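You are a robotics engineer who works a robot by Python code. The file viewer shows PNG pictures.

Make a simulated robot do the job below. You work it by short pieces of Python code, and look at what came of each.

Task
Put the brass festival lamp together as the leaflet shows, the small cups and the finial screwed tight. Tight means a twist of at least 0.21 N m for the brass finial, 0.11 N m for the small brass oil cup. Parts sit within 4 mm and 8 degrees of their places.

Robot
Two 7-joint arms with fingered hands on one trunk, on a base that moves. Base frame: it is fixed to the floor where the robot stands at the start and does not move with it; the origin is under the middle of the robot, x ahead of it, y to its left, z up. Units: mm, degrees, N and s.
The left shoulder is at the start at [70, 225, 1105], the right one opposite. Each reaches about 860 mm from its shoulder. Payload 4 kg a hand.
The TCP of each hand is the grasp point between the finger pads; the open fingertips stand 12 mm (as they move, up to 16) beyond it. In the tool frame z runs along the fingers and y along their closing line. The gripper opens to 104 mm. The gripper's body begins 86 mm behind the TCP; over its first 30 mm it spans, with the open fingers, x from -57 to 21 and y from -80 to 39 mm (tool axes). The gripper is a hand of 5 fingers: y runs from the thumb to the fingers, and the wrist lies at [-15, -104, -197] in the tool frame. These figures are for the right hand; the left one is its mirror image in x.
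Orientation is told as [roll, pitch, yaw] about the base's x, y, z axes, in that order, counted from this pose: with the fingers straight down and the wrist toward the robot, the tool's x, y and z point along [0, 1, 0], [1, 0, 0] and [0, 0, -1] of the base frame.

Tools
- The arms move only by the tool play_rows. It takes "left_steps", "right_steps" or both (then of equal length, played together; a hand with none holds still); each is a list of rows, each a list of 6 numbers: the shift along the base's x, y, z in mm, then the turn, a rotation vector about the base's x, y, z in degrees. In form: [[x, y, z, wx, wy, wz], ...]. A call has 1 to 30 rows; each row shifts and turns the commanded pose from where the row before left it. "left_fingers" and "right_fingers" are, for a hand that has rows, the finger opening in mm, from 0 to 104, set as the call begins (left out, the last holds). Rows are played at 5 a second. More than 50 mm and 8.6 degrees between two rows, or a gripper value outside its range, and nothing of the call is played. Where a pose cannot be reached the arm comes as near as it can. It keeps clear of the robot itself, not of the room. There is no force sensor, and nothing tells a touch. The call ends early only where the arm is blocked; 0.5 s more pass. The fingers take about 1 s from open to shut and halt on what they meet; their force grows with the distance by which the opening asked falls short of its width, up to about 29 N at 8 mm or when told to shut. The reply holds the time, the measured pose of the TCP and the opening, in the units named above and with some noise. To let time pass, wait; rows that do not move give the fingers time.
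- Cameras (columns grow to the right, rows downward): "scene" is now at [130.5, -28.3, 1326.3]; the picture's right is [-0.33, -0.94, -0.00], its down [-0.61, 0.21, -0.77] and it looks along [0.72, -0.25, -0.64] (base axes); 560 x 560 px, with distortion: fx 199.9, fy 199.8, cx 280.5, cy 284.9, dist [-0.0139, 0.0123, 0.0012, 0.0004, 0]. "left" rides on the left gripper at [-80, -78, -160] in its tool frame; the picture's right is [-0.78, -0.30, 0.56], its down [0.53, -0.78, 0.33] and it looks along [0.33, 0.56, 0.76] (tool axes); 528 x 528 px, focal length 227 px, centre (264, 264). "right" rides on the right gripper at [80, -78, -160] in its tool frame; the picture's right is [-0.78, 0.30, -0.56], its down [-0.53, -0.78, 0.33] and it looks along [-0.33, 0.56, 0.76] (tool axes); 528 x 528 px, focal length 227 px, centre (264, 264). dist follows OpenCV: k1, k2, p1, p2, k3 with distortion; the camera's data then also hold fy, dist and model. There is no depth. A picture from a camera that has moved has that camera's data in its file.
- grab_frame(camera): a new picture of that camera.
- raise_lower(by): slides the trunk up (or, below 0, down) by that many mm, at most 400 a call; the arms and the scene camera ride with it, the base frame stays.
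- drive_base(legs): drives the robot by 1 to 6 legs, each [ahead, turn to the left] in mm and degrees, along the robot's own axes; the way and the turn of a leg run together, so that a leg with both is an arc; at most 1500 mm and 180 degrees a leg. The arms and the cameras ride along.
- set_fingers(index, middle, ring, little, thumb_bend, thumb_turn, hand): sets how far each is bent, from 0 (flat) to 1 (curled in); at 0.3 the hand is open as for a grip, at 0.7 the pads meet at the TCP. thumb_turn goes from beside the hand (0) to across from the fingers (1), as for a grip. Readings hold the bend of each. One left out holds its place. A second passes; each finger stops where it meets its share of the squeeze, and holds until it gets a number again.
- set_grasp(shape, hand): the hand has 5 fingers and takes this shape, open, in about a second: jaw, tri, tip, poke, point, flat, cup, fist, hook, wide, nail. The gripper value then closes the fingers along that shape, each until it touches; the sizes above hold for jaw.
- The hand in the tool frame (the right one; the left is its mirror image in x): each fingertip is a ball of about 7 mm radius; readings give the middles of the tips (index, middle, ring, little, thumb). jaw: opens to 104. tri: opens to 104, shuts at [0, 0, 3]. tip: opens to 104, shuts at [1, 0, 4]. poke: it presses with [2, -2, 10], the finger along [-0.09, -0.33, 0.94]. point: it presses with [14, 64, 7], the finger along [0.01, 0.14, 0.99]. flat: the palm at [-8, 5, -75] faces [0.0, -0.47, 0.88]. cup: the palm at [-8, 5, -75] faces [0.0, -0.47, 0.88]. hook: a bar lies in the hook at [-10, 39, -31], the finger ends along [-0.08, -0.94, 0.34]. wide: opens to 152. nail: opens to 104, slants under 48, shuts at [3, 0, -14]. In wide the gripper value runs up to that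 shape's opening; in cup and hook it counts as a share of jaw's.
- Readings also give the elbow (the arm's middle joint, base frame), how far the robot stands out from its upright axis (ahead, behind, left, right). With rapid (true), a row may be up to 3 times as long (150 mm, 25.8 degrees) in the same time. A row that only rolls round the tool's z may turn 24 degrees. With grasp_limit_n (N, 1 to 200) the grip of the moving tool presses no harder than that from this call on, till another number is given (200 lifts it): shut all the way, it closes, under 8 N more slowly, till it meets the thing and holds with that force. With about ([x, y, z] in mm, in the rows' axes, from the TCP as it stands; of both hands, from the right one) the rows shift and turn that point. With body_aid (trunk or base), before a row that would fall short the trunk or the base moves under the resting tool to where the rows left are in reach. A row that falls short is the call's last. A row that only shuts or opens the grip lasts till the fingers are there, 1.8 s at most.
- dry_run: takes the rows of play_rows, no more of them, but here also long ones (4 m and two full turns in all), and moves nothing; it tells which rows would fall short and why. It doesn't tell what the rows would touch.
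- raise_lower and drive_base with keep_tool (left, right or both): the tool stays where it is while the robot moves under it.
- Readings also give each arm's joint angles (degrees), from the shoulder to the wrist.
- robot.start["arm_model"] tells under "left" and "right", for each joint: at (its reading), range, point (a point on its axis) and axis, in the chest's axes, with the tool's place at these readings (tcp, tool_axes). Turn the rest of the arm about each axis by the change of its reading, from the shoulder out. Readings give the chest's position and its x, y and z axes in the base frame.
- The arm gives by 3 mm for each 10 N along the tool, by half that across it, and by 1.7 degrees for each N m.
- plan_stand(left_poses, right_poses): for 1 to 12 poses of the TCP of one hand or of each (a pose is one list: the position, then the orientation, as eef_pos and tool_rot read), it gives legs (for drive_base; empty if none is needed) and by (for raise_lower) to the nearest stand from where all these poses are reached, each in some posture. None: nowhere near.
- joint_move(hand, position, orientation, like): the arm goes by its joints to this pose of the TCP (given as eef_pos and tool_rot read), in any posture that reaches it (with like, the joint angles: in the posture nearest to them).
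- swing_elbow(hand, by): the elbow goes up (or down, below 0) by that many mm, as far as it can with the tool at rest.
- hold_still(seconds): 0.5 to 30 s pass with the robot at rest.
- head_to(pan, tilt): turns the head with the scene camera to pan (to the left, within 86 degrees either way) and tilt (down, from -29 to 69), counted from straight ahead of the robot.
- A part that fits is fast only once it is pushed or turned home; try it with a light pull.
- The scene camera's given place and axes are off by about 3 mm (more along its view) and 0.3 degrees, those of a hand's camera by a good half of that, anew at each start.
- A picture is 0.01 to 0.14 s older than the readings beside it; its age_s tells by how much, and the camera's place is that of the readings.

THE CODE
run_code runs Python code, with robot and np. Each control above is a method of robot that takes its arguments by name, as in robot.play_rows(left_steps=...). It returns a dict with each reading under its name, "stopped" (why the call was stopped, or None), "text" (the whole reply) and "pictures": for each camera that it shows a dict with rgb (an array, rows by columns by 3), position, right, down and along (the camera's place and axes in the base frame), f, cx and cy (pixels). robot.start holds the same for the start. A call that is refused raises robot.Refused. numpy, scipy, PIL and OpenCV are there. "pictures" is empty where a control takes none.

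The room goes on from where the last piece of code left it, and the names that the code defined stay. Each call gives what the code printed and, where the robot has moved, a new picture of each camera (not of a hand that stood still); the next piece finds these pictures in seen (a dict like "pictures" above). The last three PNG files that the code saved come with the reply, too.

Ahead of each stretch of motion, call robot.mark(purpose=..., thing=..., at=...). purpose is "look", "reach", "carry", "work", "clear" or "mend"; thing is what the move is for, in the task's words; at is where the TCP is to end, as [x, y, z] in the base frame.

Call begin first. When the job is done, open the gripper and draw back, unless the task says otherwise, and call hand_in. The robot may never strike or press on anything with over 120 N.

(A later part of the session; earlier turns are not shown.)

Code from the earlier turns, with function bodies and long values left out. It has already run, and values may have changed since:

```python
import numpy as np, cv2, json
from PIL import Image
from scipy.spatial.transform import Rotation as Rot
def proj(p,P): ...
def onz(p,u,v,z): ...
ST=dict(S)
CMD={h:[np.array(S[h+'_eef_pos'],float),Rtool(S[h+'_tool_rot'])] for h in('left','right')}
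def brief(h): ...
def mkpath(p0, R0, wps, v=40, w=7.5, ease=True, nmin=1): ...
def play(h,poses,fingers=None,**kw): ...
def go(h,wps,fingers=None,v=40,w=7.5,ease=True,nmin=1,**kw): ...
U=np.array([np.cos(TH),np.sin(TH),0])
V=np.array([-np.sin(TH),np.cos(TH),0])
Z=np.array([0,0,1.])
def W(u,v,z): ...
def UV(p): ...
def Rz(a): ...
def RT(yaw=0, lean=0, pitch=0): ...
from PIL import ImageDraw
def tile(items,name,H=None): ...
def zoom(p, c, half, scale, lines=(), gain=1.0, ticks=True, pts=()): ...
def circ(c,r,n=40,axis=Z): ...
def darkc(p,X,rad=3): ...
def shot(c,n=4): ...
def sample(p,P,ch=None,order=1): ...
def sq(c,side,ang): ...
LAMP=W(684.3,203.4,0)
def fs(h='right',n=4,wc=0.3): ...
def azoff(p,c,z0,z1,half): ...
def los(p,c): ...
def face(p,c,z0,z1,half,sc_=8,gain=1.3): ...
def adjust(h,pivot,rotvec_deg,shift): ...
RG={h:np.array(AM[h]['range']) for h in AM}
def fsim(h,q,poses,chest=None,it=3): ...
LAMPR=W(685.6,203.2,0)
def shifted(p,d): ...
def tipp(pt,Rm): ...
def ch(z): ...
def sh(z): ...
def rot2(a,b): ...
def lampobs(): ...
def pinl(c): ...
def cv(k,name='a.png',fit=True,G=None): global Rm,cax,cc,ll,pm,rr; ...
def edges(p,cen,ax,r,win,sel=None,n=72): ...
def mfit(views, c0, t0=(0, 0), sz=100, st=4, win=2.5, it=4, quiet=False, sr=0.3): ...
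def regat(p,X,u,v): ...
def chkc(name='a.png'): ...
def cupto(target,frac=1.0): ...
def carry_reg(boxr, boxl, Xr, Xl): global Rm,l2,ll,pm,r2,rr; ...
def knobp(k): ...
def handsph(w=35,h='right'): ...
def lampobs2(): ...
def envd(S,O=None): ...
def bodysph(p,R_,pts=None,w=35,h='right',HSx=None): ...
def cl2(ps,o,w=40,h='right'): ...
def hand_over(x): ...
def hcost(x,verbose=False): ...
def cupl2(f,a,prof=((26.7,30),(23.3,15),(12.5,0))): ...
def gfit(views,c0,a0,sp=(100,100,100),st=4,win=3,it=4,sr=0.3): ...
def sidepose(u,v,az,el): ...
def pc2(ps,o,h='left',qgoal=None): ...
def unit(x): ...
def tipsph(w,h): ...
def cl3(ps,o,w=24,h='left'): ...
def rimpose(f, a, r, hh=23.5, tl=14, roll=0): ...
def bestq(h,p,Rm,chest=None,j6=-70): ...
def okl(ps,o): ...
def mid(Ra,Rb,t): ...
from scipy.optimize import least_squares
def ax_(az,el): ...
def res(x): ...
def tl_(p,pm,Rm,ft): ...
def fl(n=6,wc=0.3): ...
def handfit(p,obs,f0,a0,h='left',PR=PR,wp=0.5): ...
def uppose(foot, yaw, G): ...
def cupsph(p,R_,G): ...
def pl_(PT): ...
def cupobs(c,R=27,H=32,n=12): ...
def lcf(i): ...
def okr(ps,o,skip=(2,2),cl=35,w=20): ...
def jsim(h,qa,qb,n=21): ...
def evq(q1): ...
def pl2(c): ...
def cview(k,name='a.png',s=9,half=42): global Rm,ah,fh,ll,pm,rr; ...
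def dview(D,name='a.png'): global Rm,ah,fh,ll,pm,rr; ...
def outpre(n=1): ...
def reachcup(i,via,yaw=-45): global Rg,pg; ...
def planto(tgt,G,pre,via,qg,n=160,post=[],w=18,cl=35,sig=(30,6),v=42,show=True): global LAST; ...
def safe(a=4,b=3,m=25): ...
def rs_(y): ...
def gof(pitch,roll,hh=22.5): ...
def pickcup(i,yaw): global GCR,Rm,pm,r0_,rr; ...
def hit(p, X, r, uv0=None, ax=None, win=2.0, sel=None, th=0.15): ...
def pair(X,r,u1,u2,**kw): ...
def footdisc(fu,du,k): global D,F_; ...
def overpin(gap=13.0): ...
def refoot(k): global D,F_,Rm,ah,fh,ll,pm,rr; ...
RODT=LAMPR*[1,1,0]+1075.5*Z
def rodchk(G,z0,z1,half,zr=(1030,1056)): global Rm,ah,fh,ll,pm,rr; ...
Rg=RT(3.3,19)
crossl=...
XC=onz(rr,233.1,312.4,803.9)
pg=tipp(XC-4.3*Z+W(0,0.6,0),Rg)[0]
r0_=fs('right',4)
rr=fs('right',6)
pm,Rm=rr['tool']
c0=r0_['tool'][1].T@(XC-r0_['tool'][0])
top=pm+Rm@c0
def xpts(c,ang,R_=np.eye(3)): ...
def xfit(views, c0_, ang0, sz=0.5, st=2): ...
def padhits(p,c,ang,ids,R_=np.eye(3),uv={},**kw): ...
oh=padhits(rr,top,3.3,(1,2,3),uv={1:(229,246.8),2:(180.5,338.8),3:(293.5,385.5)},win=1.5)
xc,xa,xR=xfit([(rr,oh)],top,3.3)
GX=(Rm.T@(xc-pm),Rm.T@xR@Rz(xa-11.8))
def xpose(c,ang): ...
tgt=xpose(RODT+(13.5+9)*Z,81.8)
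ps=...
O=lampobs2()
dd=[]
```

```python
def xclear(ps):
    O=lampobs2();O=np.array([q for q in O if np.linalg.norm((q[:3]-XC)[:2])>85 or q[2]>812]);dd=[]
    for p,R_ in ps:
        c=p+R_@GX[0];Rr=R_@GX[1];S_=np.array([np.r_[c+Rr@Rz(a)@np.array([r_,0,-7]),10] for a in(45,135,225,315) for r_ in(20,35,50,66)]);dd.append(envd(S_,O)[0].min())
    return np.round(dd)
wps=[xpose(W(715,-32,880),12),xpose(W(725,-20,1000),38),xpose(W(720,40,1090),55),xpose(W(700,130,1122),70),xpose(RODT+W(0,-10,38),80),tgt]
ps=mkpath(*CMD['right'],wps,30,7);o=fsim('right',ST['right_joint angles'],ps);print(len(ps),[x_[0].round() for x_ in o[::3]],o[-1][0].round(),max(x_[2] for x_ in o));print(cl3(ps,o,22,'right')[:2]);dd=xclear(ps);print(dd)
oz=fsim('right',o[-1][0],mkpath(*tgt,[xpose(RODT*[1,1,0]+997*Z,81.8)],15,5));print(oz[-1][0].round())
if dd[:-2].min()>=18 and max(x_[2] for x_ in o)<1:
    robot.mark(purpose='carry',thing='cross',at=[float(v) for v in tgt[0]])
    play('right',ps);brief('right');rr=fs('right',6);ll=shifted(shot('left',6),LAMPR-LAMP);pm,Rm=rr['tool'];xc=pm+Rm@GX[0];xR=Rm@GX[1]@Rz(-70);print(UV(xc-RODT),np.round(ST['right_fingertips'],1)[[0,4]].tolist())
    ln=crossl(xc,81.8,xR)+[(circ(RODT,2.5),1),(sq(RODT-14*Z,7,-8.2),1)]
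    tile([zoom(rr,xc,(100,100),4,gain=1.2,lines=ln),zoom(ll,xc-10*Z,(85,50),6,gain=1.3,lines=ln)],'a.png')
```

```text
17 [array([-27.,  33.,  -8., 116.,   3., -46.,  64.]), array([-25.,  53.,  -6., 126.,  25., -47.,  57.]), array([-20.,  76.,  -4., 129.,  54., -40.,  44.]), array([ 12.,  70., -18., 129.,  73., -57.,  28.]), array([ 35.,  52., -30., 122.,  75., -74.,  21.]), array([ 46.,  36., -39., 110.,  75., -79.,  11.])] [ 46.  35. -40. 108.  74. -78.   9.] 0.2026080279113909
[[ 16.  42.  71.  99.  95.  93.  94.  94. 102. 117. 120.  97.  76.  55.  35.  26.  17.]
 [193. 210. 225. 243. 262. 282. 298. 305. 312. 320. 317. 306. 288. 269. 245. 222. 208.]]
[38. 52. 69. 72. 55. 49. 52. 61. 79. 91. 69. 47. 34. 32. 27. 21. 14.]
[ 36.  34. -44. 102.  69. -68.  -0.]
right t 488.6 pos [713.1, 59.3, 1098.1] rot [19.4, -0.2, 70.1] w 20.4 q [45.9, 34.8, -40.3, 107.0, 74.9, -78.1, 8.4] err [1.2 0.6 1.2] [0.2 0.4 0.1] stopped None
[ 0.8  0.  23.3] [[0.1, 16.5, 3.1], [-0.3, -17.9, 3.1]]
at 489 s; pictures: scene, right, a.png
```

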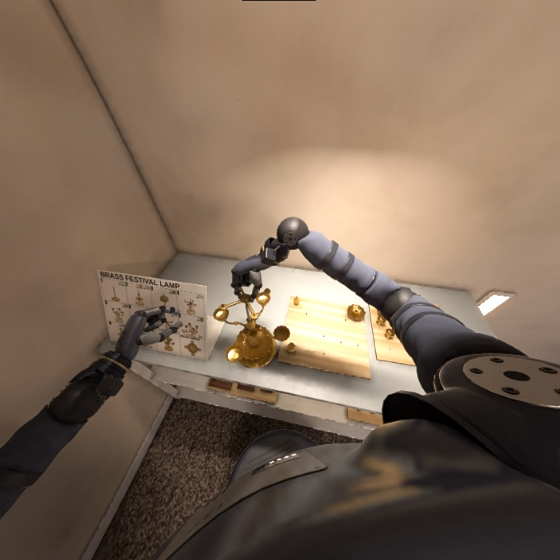

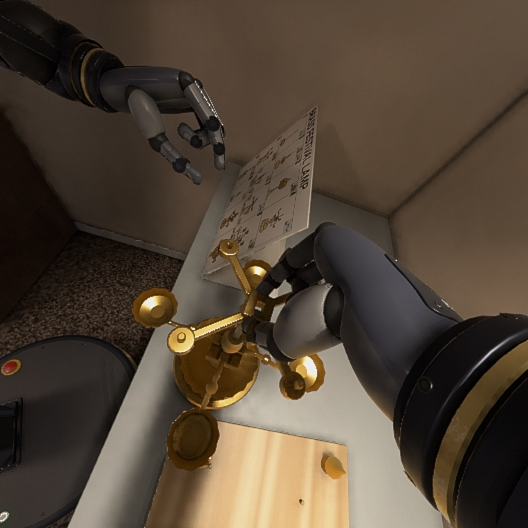

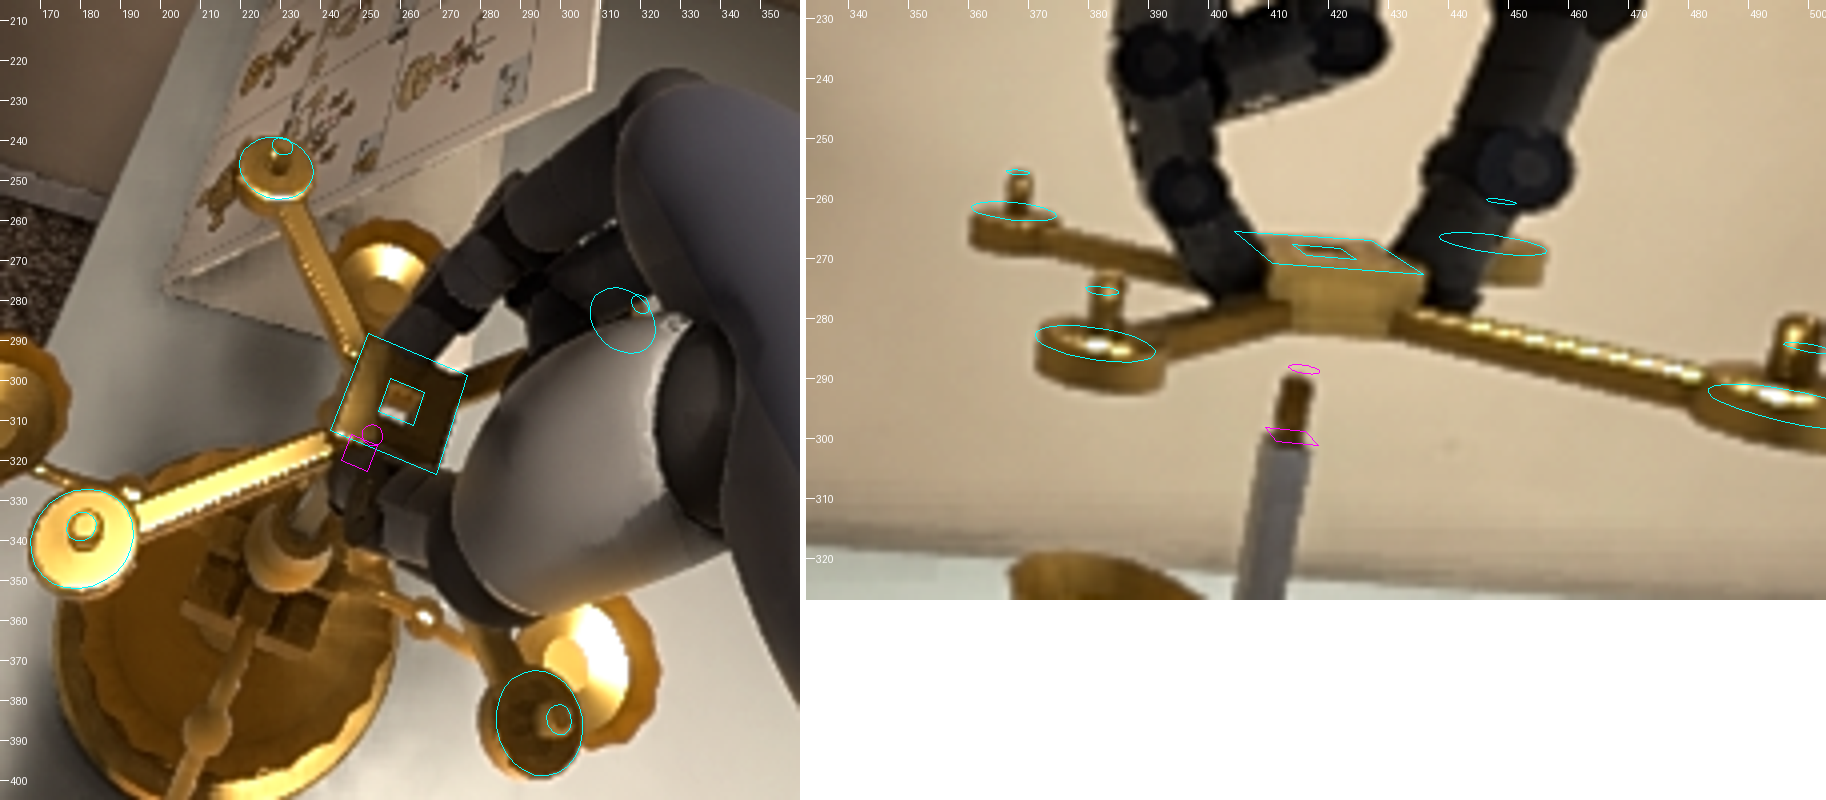

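```python
tile([face(ll,RODT,1050,1112,28,12,gain=1.5),zoom(ll,(378,275),(24,24),14,gain=1.4),zoom(ll,(495,290),(24,24),14,gain=1.4)],'a.png')
print('rod L',azoff(ll,RODT,1030,1056,9),'tip L',azoff(ll,RODT,1063,1071,7),'block L',azoff(ll,RODT,1087,1092,20))
print('tube R',azoff(rr,RODT,945,952,20),'rod R',azoff(rr,RODT,992,1025,9),UV(los(rr,RODT)[1]))
t_=RODT*[1,1,0]+984.3*Z;h_=hit(rr,t_,10.7,win=2.5,sel=(-0.4,1));print(h_,UV(onz(rr,*h_,984.3)-t_))
tile([zoom(rr,t_,(28,28),14,gain=1.6,lines=[circ(t_,10.7),circ(t_,5.3)]+[(np.array([sq(RODT*[1,1,0]+z_*Z,7,-8.2)[i] for z_ in(984,1061)]),1) for i in range(4)])],'b.png')
```

```text
rod L [(-4.9, 6.57), (-2.8, 1.3), (3.8, 7.07)] tip L [(-3.3, 11.85), (2.0, 11.53)] block L [(-18.7, 1.29), (-17.5, 1.71), (-16.6, 0.78), (-8.0, 4.81), (-3.9, 2.12), (-1.2, 1.05), (9.2, 1.14), (11.8, 2.36), (13.6, 0.96), (15.5, 1.95), (17.8, 1.61), (19.4, 1.96)]
tube R [(-15.8, 2.79), (-7.3, 1.57), (4.1, 1.55), (6.3, 4.95), (9.8, 0.94), (14.7, 7.12), (17.5, 0.92)] rod R [(-7.0, 1.59), (-5.4, 3.92), (-3.8, 0.96), (0.2, 0.91), (3.3, 2.39)] [ 0.9 -0.4  0. ]
[235.9 336.5] [-0.7 -0.4  0. ]
at 489 s; pictures: b.png
```

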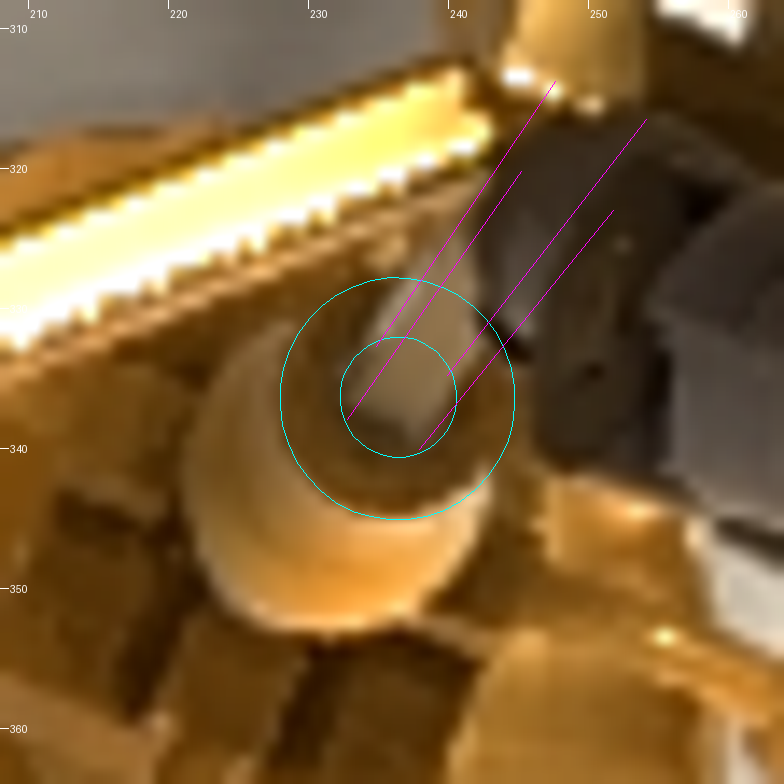

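```python
tile([face(ll,RODT,1050,1112,28,12,gain=1.5)],'a.png');tile([zoom(ll,(378,275),(24,24),14,gain=1.4),zoom(ll,(495,290),(24,24),14,gain=1.4)],'b.png')
```

```text
at 489 s; pictures: a.png, b.png
```

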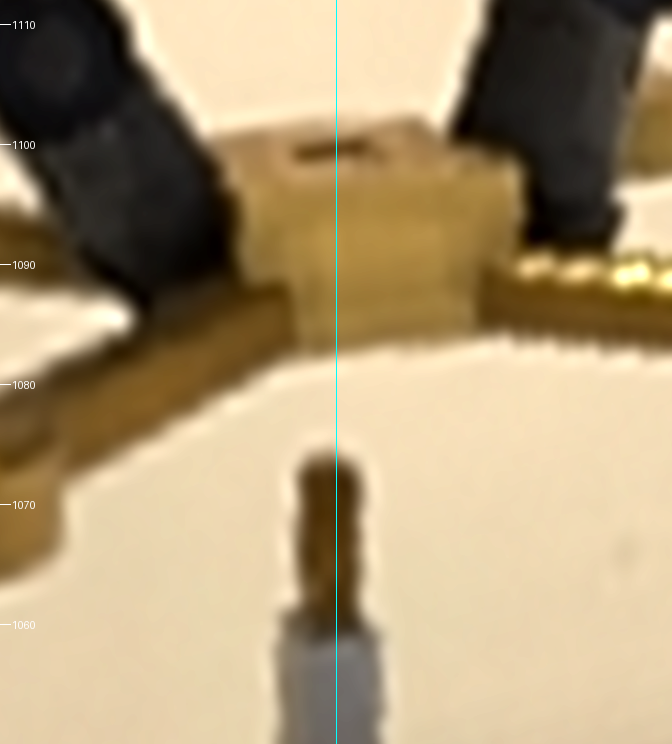

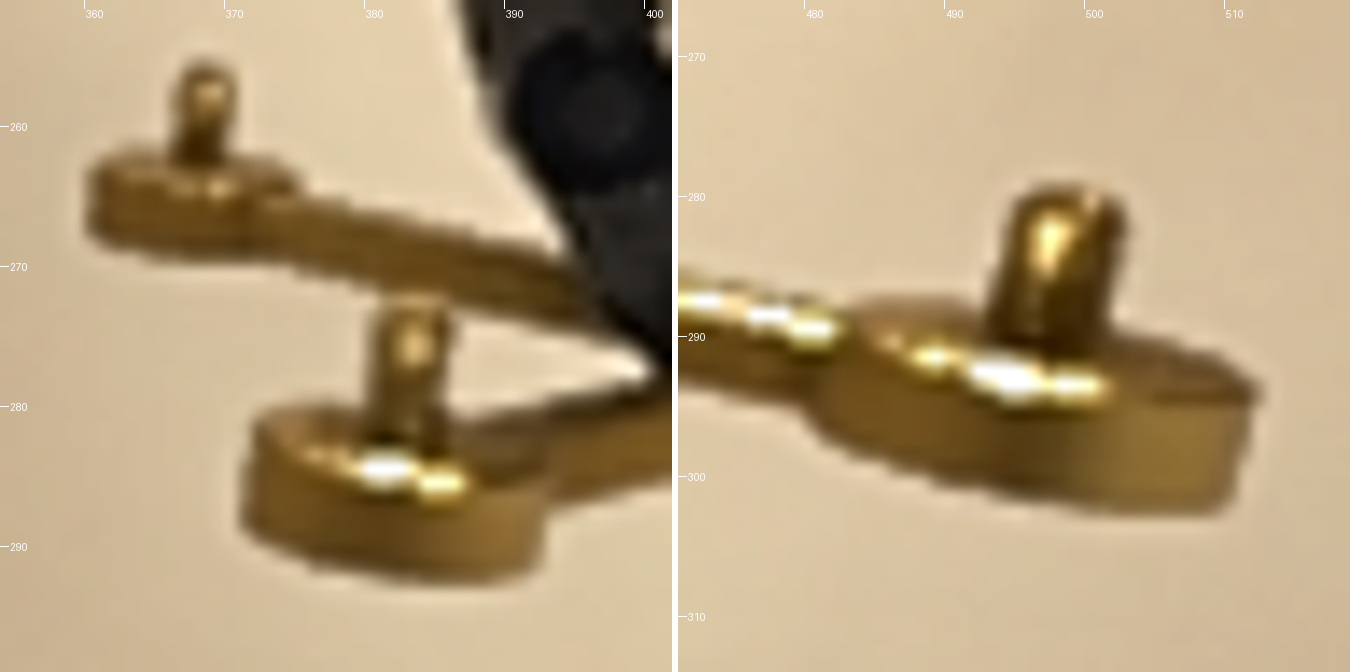

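```python
P_=xpts(xc,81.8,xR);print([proj(ll,q).round(1) for q in P_])
oh=padhits(rr,xc,81.8,(1,2,3),xR,win=1.5);oh[0]=(259.6,305.6)
ol={4:(367.8,263.3),1:(382.5,282.8),2:(497.3,291.3)}
xc2,xa2,xR2=xfit([(rr,oh),(ll,ol)],xc,81.8,sz=2,st=5);print(UV(xc2-RODT))
```

```text
[array([419.3, 269. ]), array([381.1, 284.2]), array([497.1, 294.7]), array([447.3, 267.6]), array([367.5, 262.2])]
xfit [ 686.1  202.8 1100.1] ang 82.12 tilt [0. 0.] res [-0.4 -0.3 -0.5 -0.5  1.6  0.5  0.8 -0.4  0.1 -2.1 -0.6  0.7  0.9  2.4]
[ 0.5 -0.4 24.6]
at 489 s; pictures: none, as the robot has not moved
```

```python
def tiltR(a,b):return Rot.from_rotvec(np.radians(a*np.cross(Z,U)+b*np.cross(Z,V))).as_matrix()
def xfit(views,c0_,ang0,sz=0.5,st=2):
    def f(y):
        P=xpts(c0_+y[:3],ang0+y[3],tiltR(*y[4:]))
        return np.r_[np.concatenate([proj(p,P[i])-np.array(q) for p,o in views for i,q in o.items()]),y[2]/sz*.4,y[4:]/st*.4]
    o=least_squares(f,np.zeros(6));y=o.x;print('xfit',UV(c0_+y[:3]),'ang',round(ang0+y[3],2),'tilt',y[4:].round(1),'res',o.fun[:-3].round(1))
    return c0_+y[:3],ang0+y[3],tiltR(*y[4:])
xc2,xa2,xR2=xfit([(rr,oh),(ll,ol)],xc,81.8,sz=2,st=5);print(UV(xc2-RODT));xfit([(rr,oh)],xc,81.8,sz=1,st=5);xfit([(ll,ol)],xc,81.8,sz=3,st=5)
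```

```text
xfit [ 686.6  202.9 1098.9] ang 82.4 tilt [2.7 0. ] res [-0.3 -0.6 -0.  -0.5  0.6  0.4  1.   0.2 -0.5  0.4 -0.4  0.   1.1  0.8]
[ 1.  -0.3 23.4]
xfit [ 685.8  203.1 1098.2] ang 81.82 tilt [-2.3 -2.3] res [-0.1 -0.1  0.  -0.1  0.1  0.1 -0.   0. ]
xfit [ 689.7  201.5 1098.7] ang 82.44 tilt [2.2 0.5] res [ 0. -0.  0.  0. -0.  0.]
at 489 s; pictures: none, as the robot has not moved
```

```python
xR2=tiltR(2.4,0.2);GX=(GX[0],Rm.T@xR2@Rz(82.1-11.8))
tg=adjust('right',xc-6*Z,-(2.4*np.cross(Z,U)+0.2*np.cross(Z,V))-0.3*Z,W(0.1,0.9,-5))
robot.mark(purpose='carry',thing='cross',at=[float(v) for v in xpose(RODT*[1,1,0]+998*Z,81.8)[0]])
go('right',[tg,(tg[0]-14*Z,tg[1])],v=4,w=1.5)
def xview(z0,z1,s=12):
    global rr,ll,pm,Rm,xc,xR
    rr=fs('right',6);ll=shifted(shot('left',6),LAMPR-LAMP);pm,Rm=rr['tool'];xc=pm+Rm@GX[0];xR=Rm@GX[1]@Rz(-70);print(UV(xc-RODT),np.round(ST['right_fingertips'],1)[[0,4]].tolist())
    tile([zoom(rr,xc,(24,24),15,gain=1.7,lines=crossl(xc,81.8,xR)+[(circ(RODT,2.5),1)]),face(ll,RODT,z0,z1,28,s,gain=1.5)],'a.png')
    tile([zoom(ll,xc-10*Z,(100,35),6,gain=1.3,lines=crossl(xc,81.8,xR))],'b.png')
xview(1040,1100)
```

```text
right t 490.3 pos [710.9, 59.8, 1078.6] rot [16.8, -0.7, 69.7] w 20.4 q [43.9, 35.2, -41.7, 108.6, 70.8, -75.8, 8.3] err [-1.1  0.2  0.8] [0.1 0.1 0. ] stopped None
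[-0.8  0.4  4.3] [[0.1, 16.5, 3.1], [-0.3, -17.9, 3.1]]
at 490 s; pictures: scene, right, a.png, b.png
```

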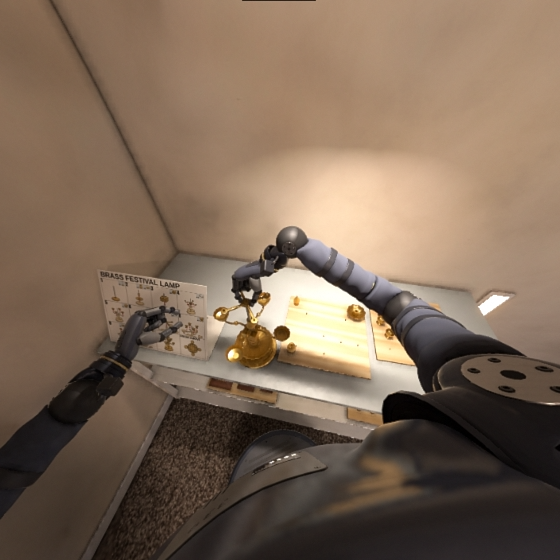

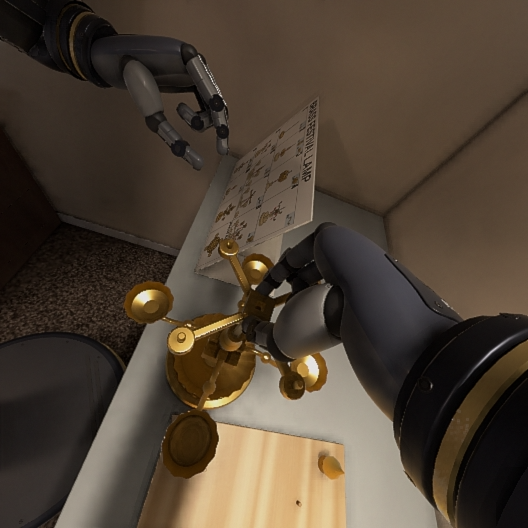

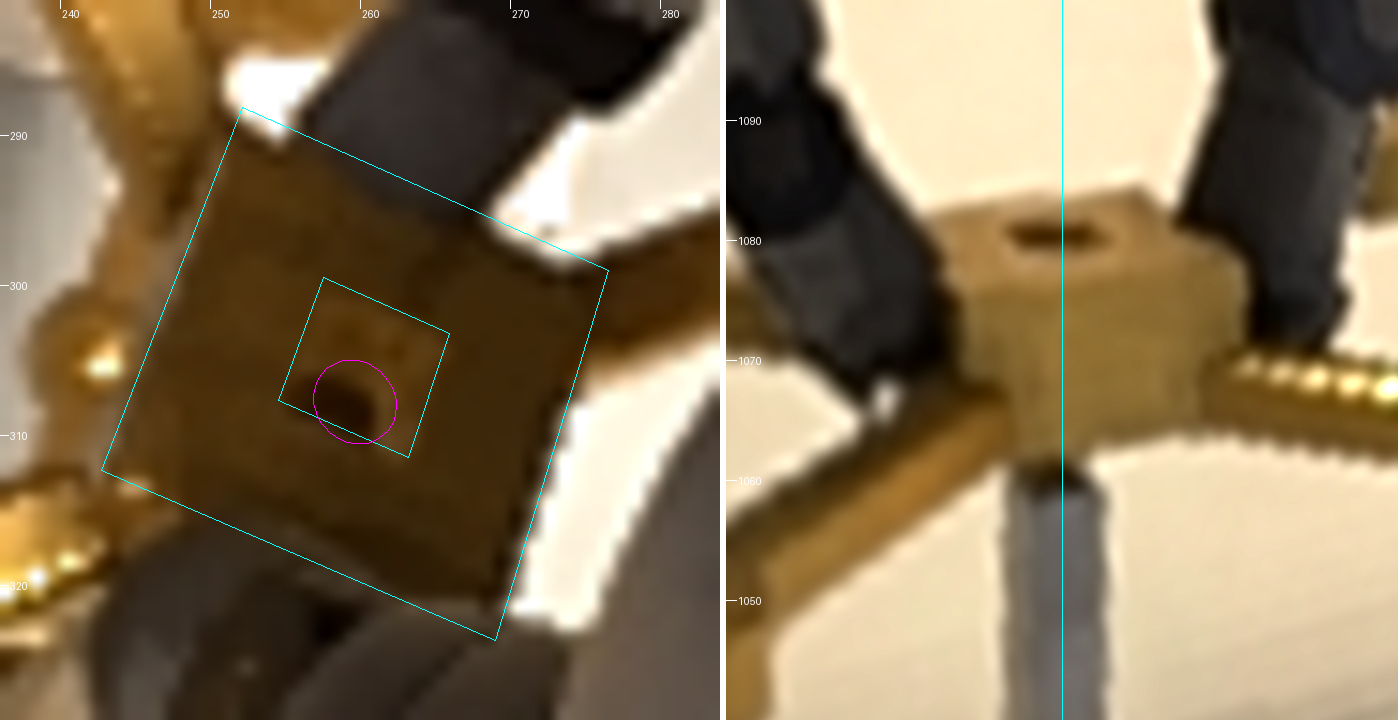

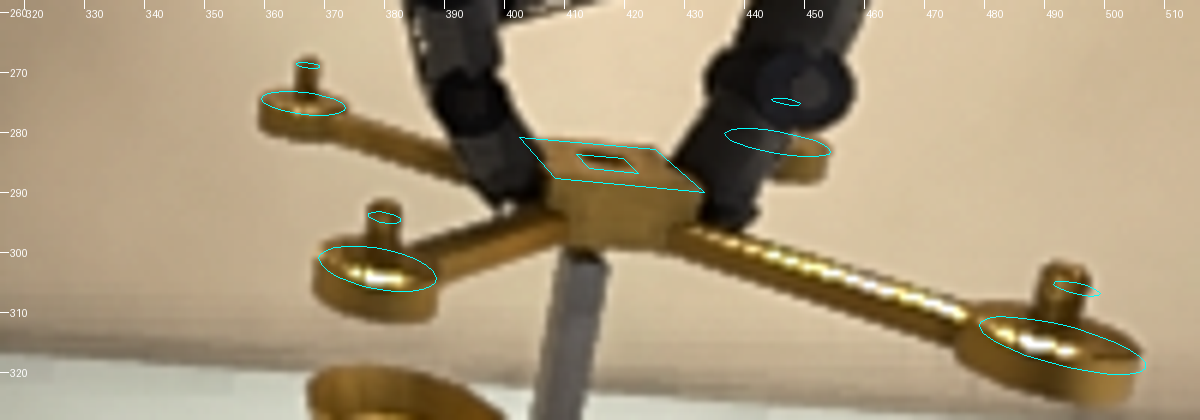

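```python
p,R_=CMD['right'];go('right',[(p+W(-0.2,0,-12),R_)],v=2.5);xview(1030,1090)
```

```text
right t 491.8 pos [711.4, 60.9, 1065.6] rot [16.8, -0.6, 69.7] w 20.4 q [42.6, 35.2, -42.1, 107.8, 70.1, -74.5, 7.2] err [-0.4  1.2 -0.2] [-0.   0.2  0. ] stopped None
[-0.3  1.  -8.6] [[0.1, 16.5, 3.1], [-0.7, -17.1, 2.0]]
at 492 s; pictures: scene, right, a.png, b.png
```

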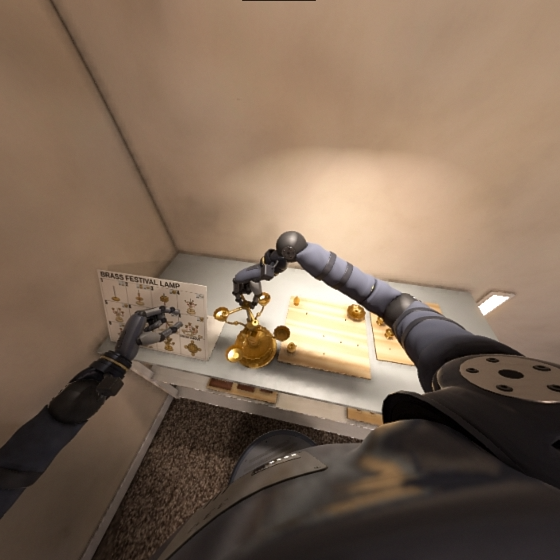

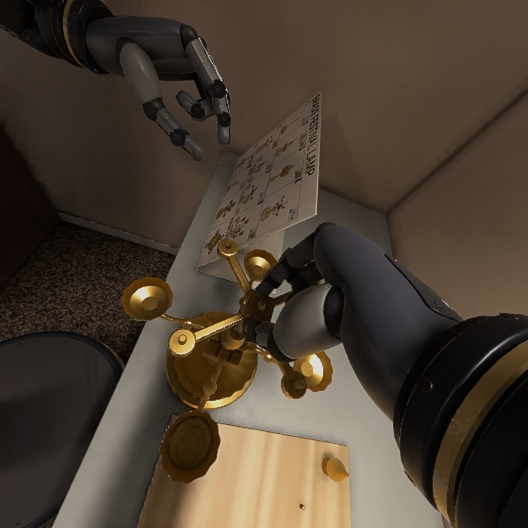

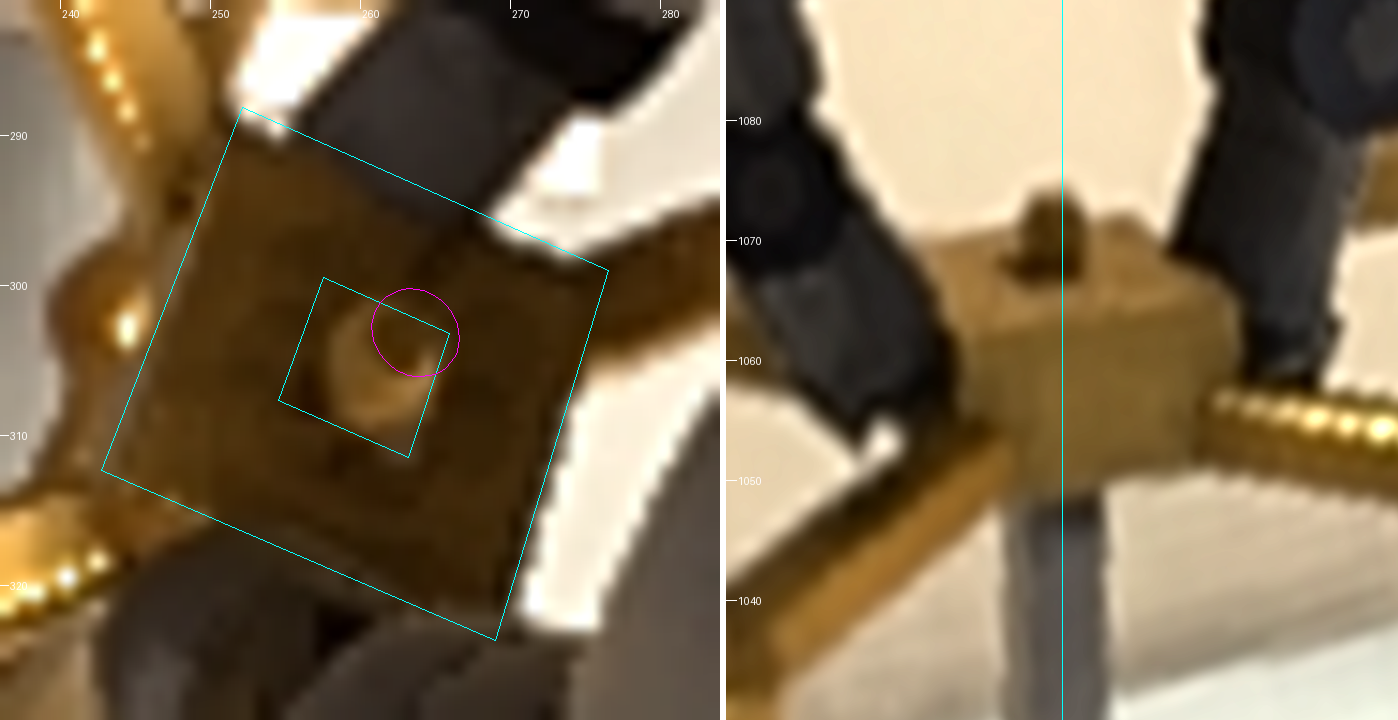

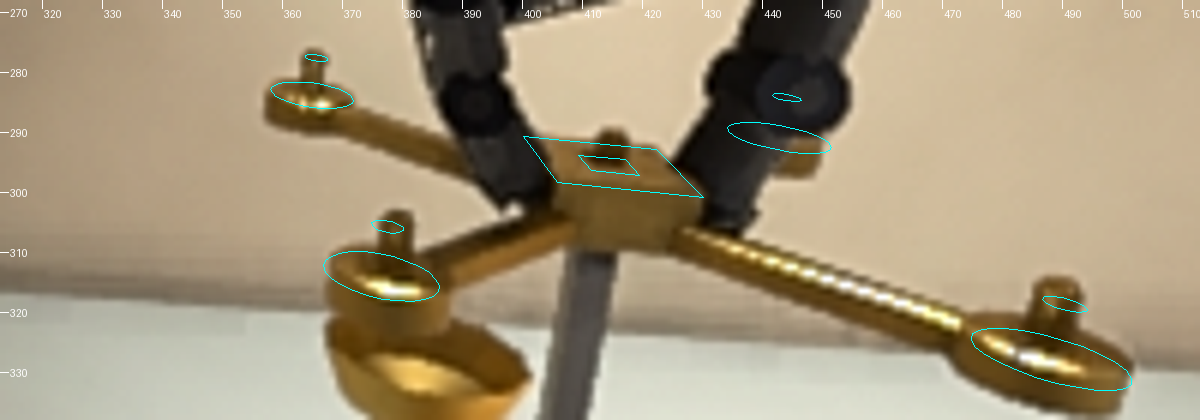

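```python
p,R_=CMD['right'];go('right',[(p+W(0,-0.5,-55),R_,10),(p+W(0,-0.5,-66),R_,5)]);xview(965,1025)
```

```text
right t 493.9 pos [712.6, 60.0, 1001.4] rot [16.8, -0.6, 69.7] w 20.4 q [36.5, 34.8, -44.2, 103.5, 67.0, -67.5, 1.2] err [0.9 0.8 1.6] [-0.   0.2  0. ] stopped None
[  0.2   0.5 -73.3] [[0.1, 16.5, 3.1], [0.5, -16.4, 2.4]]
at 494 s; pictures: scene, right, a.png, b.png
```

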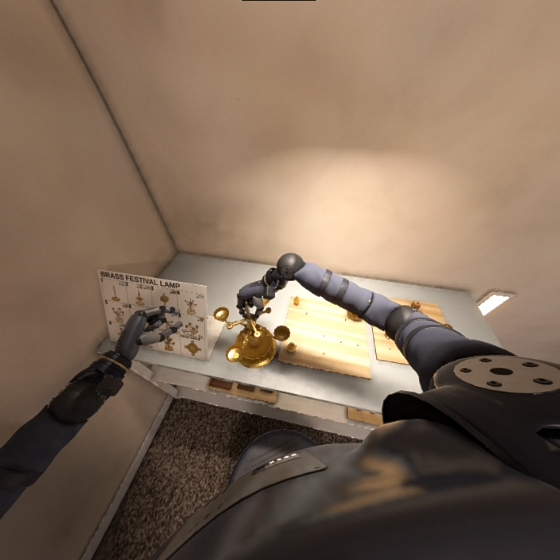

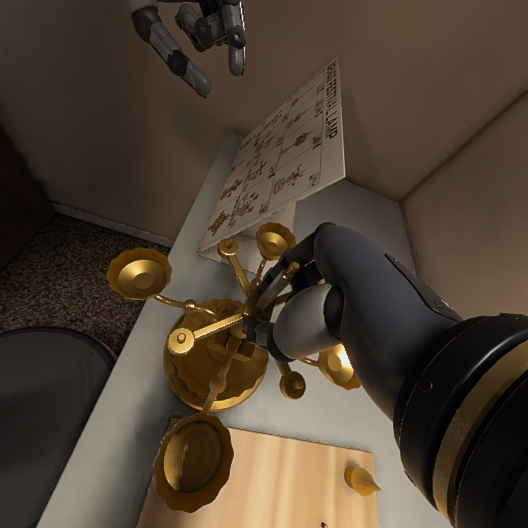

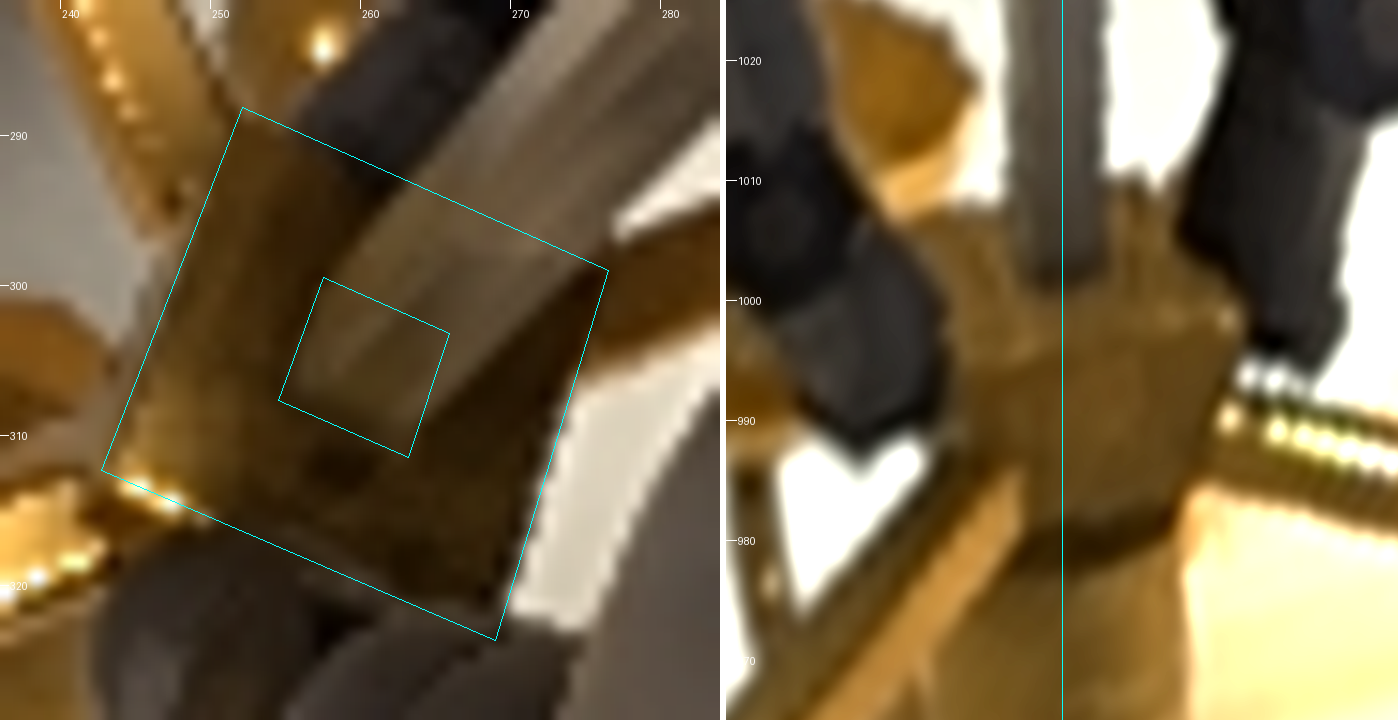

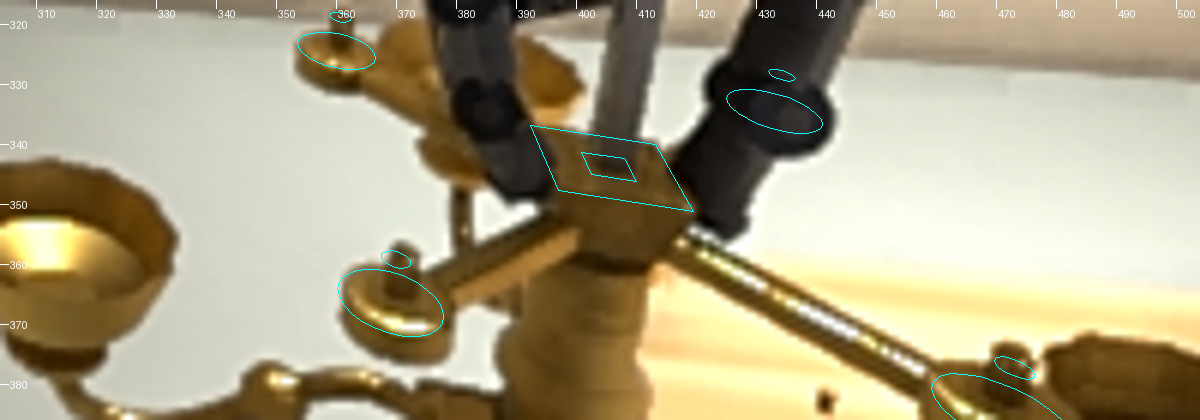

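```python
p,R_=CMD['right'];robot.mark(purpose='work',thing='cross',at=[float(v) for v in p-5*Z]);go('right',[(p-5*Z,R_,2.5)]);l0=shifted(shot('left',4),LAMPR-LAMP)
robot.mark(purpose='clear',thing='cross',at=[float(v) for v in p-50*R_[:,2]])
play('right',[tuple(CMD['right'])],fingers=40);brief('right');xview(965,1025)
tile([face(l0,RODT,965,1025,28,12,gain=1.7),face(ll,RODT,965,1025,28,12,gain=1.7)],'a.png')
print(ST["right joints allow a turn about the tool's z of"])
```

```text
right t 494.6 pos [712.7, 59.4, 995.4] rot [16.8, -0.7, 69.6] w 20.4 q [36.0, 34.8, -44.4, 103.2, 66.7, -67.0, 0.9] err [1.  0.2 0.6] [ 0.1  0.1 -0.1] stopped None
right t 496.1 pos [713.1, 59.4, 995.3] rot [16.8, -0.7, 69.6] w 40.4 q [36.2, 34.7, -44.4, 102.9, 66.7, -67.0, 0.7] err [1.4 0.2 0.5] [ 0.1  0.1 -0.1] stopped None
[  0.8   0.6 -78.5] [[0.1, 26.9, 4.5], [-0.1, -28.4, 3.2]]
[160.0, -170.0]
at 496 s; pictures: scene, right, b.png, a.png
```

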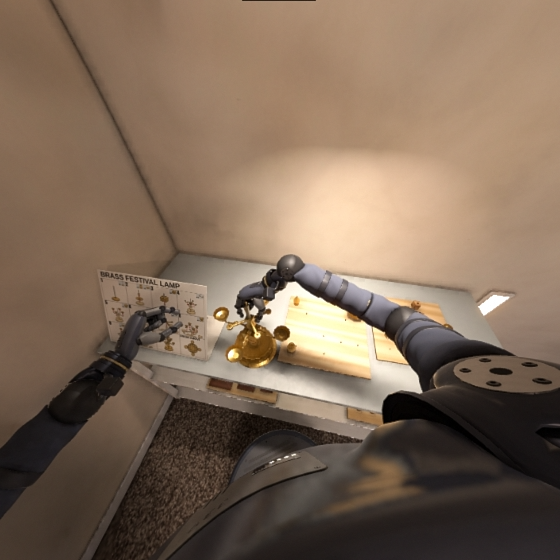

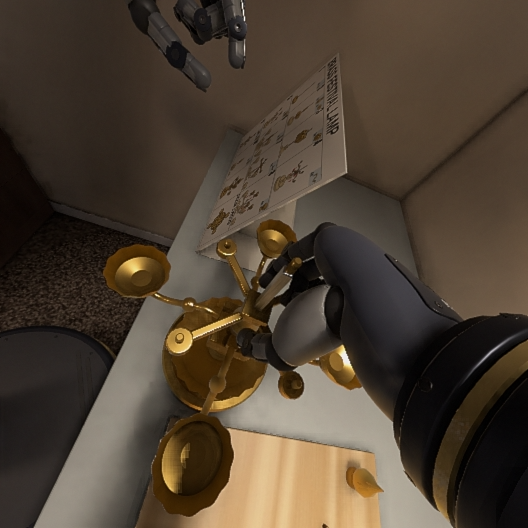

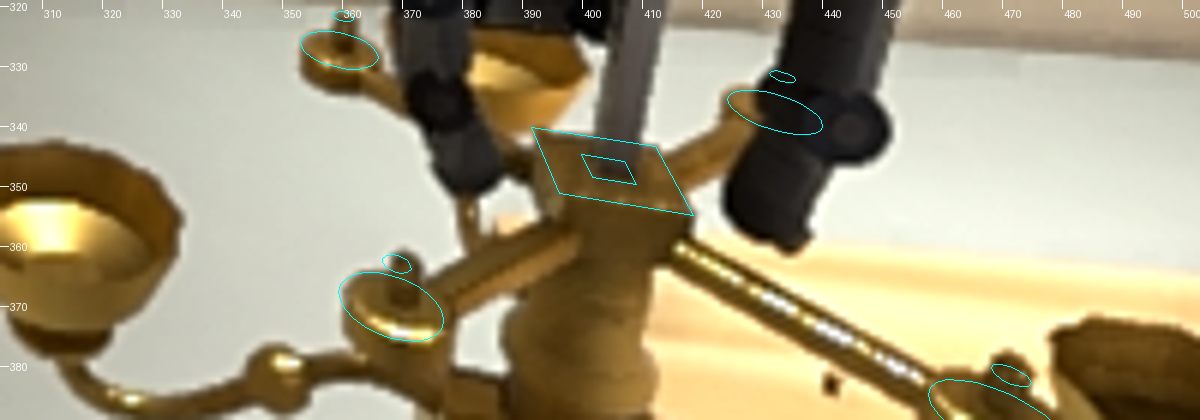

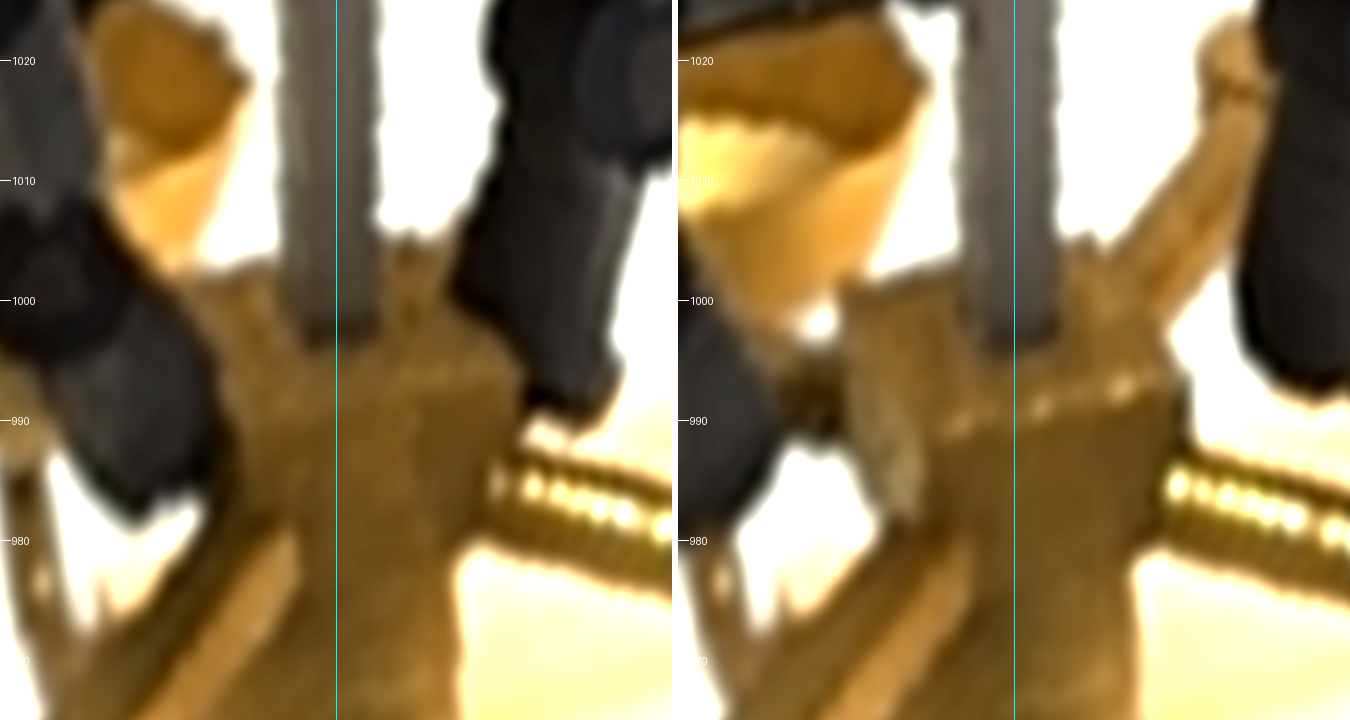

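```python
oh=padhits(rr,xc,82.3,(1,2,3),win=3);print(oh)
ol=padhits(ll,xc,82.3,(1,4),win=2,sel=(-1,0.3));print(ol)
XT,XA,XR=xfit([(rr,oh)],RODT*[1,1,0]+997.3*Z,82.3,sz=0.5,st=1)
STUD=dict(zip(('NW','SW','SE','NE'),xpts(RODT*[1,1,0]+997.3*Z,XA)[1:]));print({k_:UV(v).round(1) for k_,v in STUD.items()})
def spose(c,yaw,lean,pitch=0):
    R_=RT(yaw,lean,pitch);return (c-R_@np.array([0.3,0,3.3]),R_)
def yrange(c,lean,chest,y0=50,q0=None,m=6):
    x_=bestq('right',*spose(c,y0,lean),chest=chest) if q0 is None else (q0,);rg=RG['right'];out={}
    for sg in(1,-1):
        ys=y0+sg*np.arange(0,230,8);o=fsim('right',x_[0],[spose(c,y,lean) for y in ys],chest)
        for y,(q,pts,e) in zip(ys,o):
            if e>0.5 or np.minimum(q-rg[:,0],rg[:,1]-q).min()<m or q[5]>-15:break
            out[int(y)]=(q,pts)
    return out
for tz in(1332,1445):
  for k_ in STUD:
    for lean in(0,-15):
        o=yrange(STUD[k_]+10*Z,lean,ch(tz));a,b=min(o),max(o);print(tz,k_,lean,(a,b),o[a][0].round(),o[b][0].round(),'elb',o[a][1][3].round(),o[b][1][3].round())
```

```text
{1: array([227.2, 246.8]), 2: array([180.1, 340.2]), 3: array([293.5, 384.6])}
{1: array([369.7, 370. ]), 4: array([360. , 327.8])}
xfit [685.7 203.7 996.6] ang 82.41 tilt [ 0.1 -0.1] res [ 0.1 -0.4 -0.4 -0.   0.5  0.1]
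{'NW': array([645.2, 256. , 990.3]), 'SW': array([632.8, 162.8, 990.3]), 'SE': array([726. , 150.4, 990.3]), 'NE': array([738.4, 243.6, 990.3])}
1332 NW 0 (2, 258) [  72.   12.  -95.  103.   39. -106.  120.] [  85.   -6. -109.   58.  106. -107. -162.] elb [ 704.  -26. 1228.] [ 663.   66. 1295.]
1332 NW -15 (2, 114) [  80.    3. -103.   91.   54. -108.  115.] [ 103.   23. -132.  109.   49.  -18.   31.] elb [ 688.   27. 1271.] [ 736.  -85. 1390.]
1332 SW 0 (2, 98) [  74.   24. -101.  123.   40. -108.  129.] [ 103.   40. -132.  121.   56.  -22.   35.] elb [ 730.  -89. 1244.] [ 744. -182. 1377.]
1332 SW -15 (-30, 82) [  88.    8. -112.   99.   80. -108.  150.] [ 108.   25. -140.  131.   20.  -50.   87.] elb [ 710.    0. 1314.] [ 735. -104. 1409.]
1332 SE 0 (2, 210) [  48.   32.  -66.  116.   19. -108.   93.] [  72.   22.  -83.   68.  103. -108. -129.] elb [ 688. -166. 1142.] [ 726.  -81. 1239.]
1332 SE -15 (-14, 98) [  81.   21. -103.   99.   57. -108.  121.] [ 104.   45. -134.  116.   42.  -23.   33.] elb [ 733.  -71. 1280.] [ 740. -208. 1379.]
1332 NE 0 (2, 202) [  57.   18.  -72.   97.   22. -104.   94.] [  76.    2.  -84.   34.  103. -108. -135.] elb [ 691.  -78. 1162.] [ 682.   29. 1253.]
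1332 NE -15 (-14, 106) [  79.    7.  -98.   76.   54. -107.  111.] [ 101.   30. -130.   99.   72.  -17.    6.] elb [ 699.    6. 1265.] [ 744. -122. 1375.]
1445 NW 0 (-6, 242) [  32.    3.  -64.   88.   -7. -105.   95.] [  68.  -11. -102.   35.   95. -103. -161.] elb [ 570.  -56. 1168.] [ 622.   75. 1320.]
1445 NW -15 (2, 114) [  56.    2.  -92.   78.   26. -106.  104.] [  83.   22. -128.   97.   33.  -18.   33.] elb [ 642.    3. 1259.] [ 736.  -80. 1395.]
1445 SW 0 (-6, 274) [  20.   15.  -60.  108.  -13. -109.   92.] [  72.    7. -110.   78.   86. -101. -165.] elb [ 555. -146. 1144.] [ 691.   -2. 1336.]
1445 SW -15 (-6, 250) [   6.   -9.  -37.   97.  -45. -106.   58.] [  59.   14.  -86.   69.   87. -108. -164.] elb [ 428.  -72. 1125.] [ 684.  -51. 1279.]
1445 SE 0 (-30, 194) [  9. -15. -16.  93. -48. -96.  71.] [  51.   16.  -56.   55.   77. -107. -128.] elb [ 428.  -39. 1135.] [ 673.  -76. 1249.]
1445 SE -15 (-6, 106) [  49.   21.  -80.   91.   19. -108.   99.] [  79.   44. -122.  102.   43.  -16.   12.] elb [ 672. -106. 1239.] [ 739. -206. 1388.]
1445 NE 0 (-46, 178) [  32.  -17.  -25.   60.  -36. -106.  102.] [  63.   -3.  -62.   18.   83.  -96. -129.] elb [ 513.   32. 1188.] [ 650.   35. 1304.]
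1445 NE -15 (-22, 106) [  51.   -2.  -70.   57.   15. -108.  100.] [  73.   32. -111.   87.   62.  -22.   -5.] elb [ 622.   12. 1245.] [ 735. -135. 1355.]
at 496 s; pictures: none, as the robot has not moved
```

```python
def toolplane(p,pm,Rm,x=0,yr=(-130,90),zr=(-190,25),s=4,gain=2.2):
    ys=np.arange(yr[1],yr[0],-1/s);zs=np.arange(zr[0],zr[1],1/s);Yg,Zg=np.meshgrid(ys,zs)
    P=pm+x*Rm[:,0]+Yg[...,None]*Rm[:,1]+Zg[...,None]*Rm[:,2];im=Image.fromarray(np.clip(sample(p,P)*gain,0,255).astype(np.uint8));d=ImageDraw.Draw(im)
    for y in range(yr[0]//20*20+20,yr[1],20):d.line([((yr[1]-y)*s,0),((yr[1]-y)*s,im.height)],fill=(0,160,160));d.text(((yr[1]-y)*s+2,2),str(y),fill=(255,0,0))
    for z in range(zr[0]//20*20+20,zr[1],20):d.line([(0,(z-zr[0])*s),(im.width,(z-zr[0])*s)],fill=(0,160,160));d.text((2,(z-zr[0])*s+2),str(z),fill=(255,0,0))
    return im
print('left cam in tool',Rm.T@(ll['position']-pm));tile([toolplane(ll,pm,Rm)],'a.png');Image.fromarray(ll['rgb']).resize((1056,1056),Image.BICUBIC).save('b.png')
```

```text
left cam in tool [324.1  99.6 -83.3]
at 496 s; pictures: a.png, b.png
```

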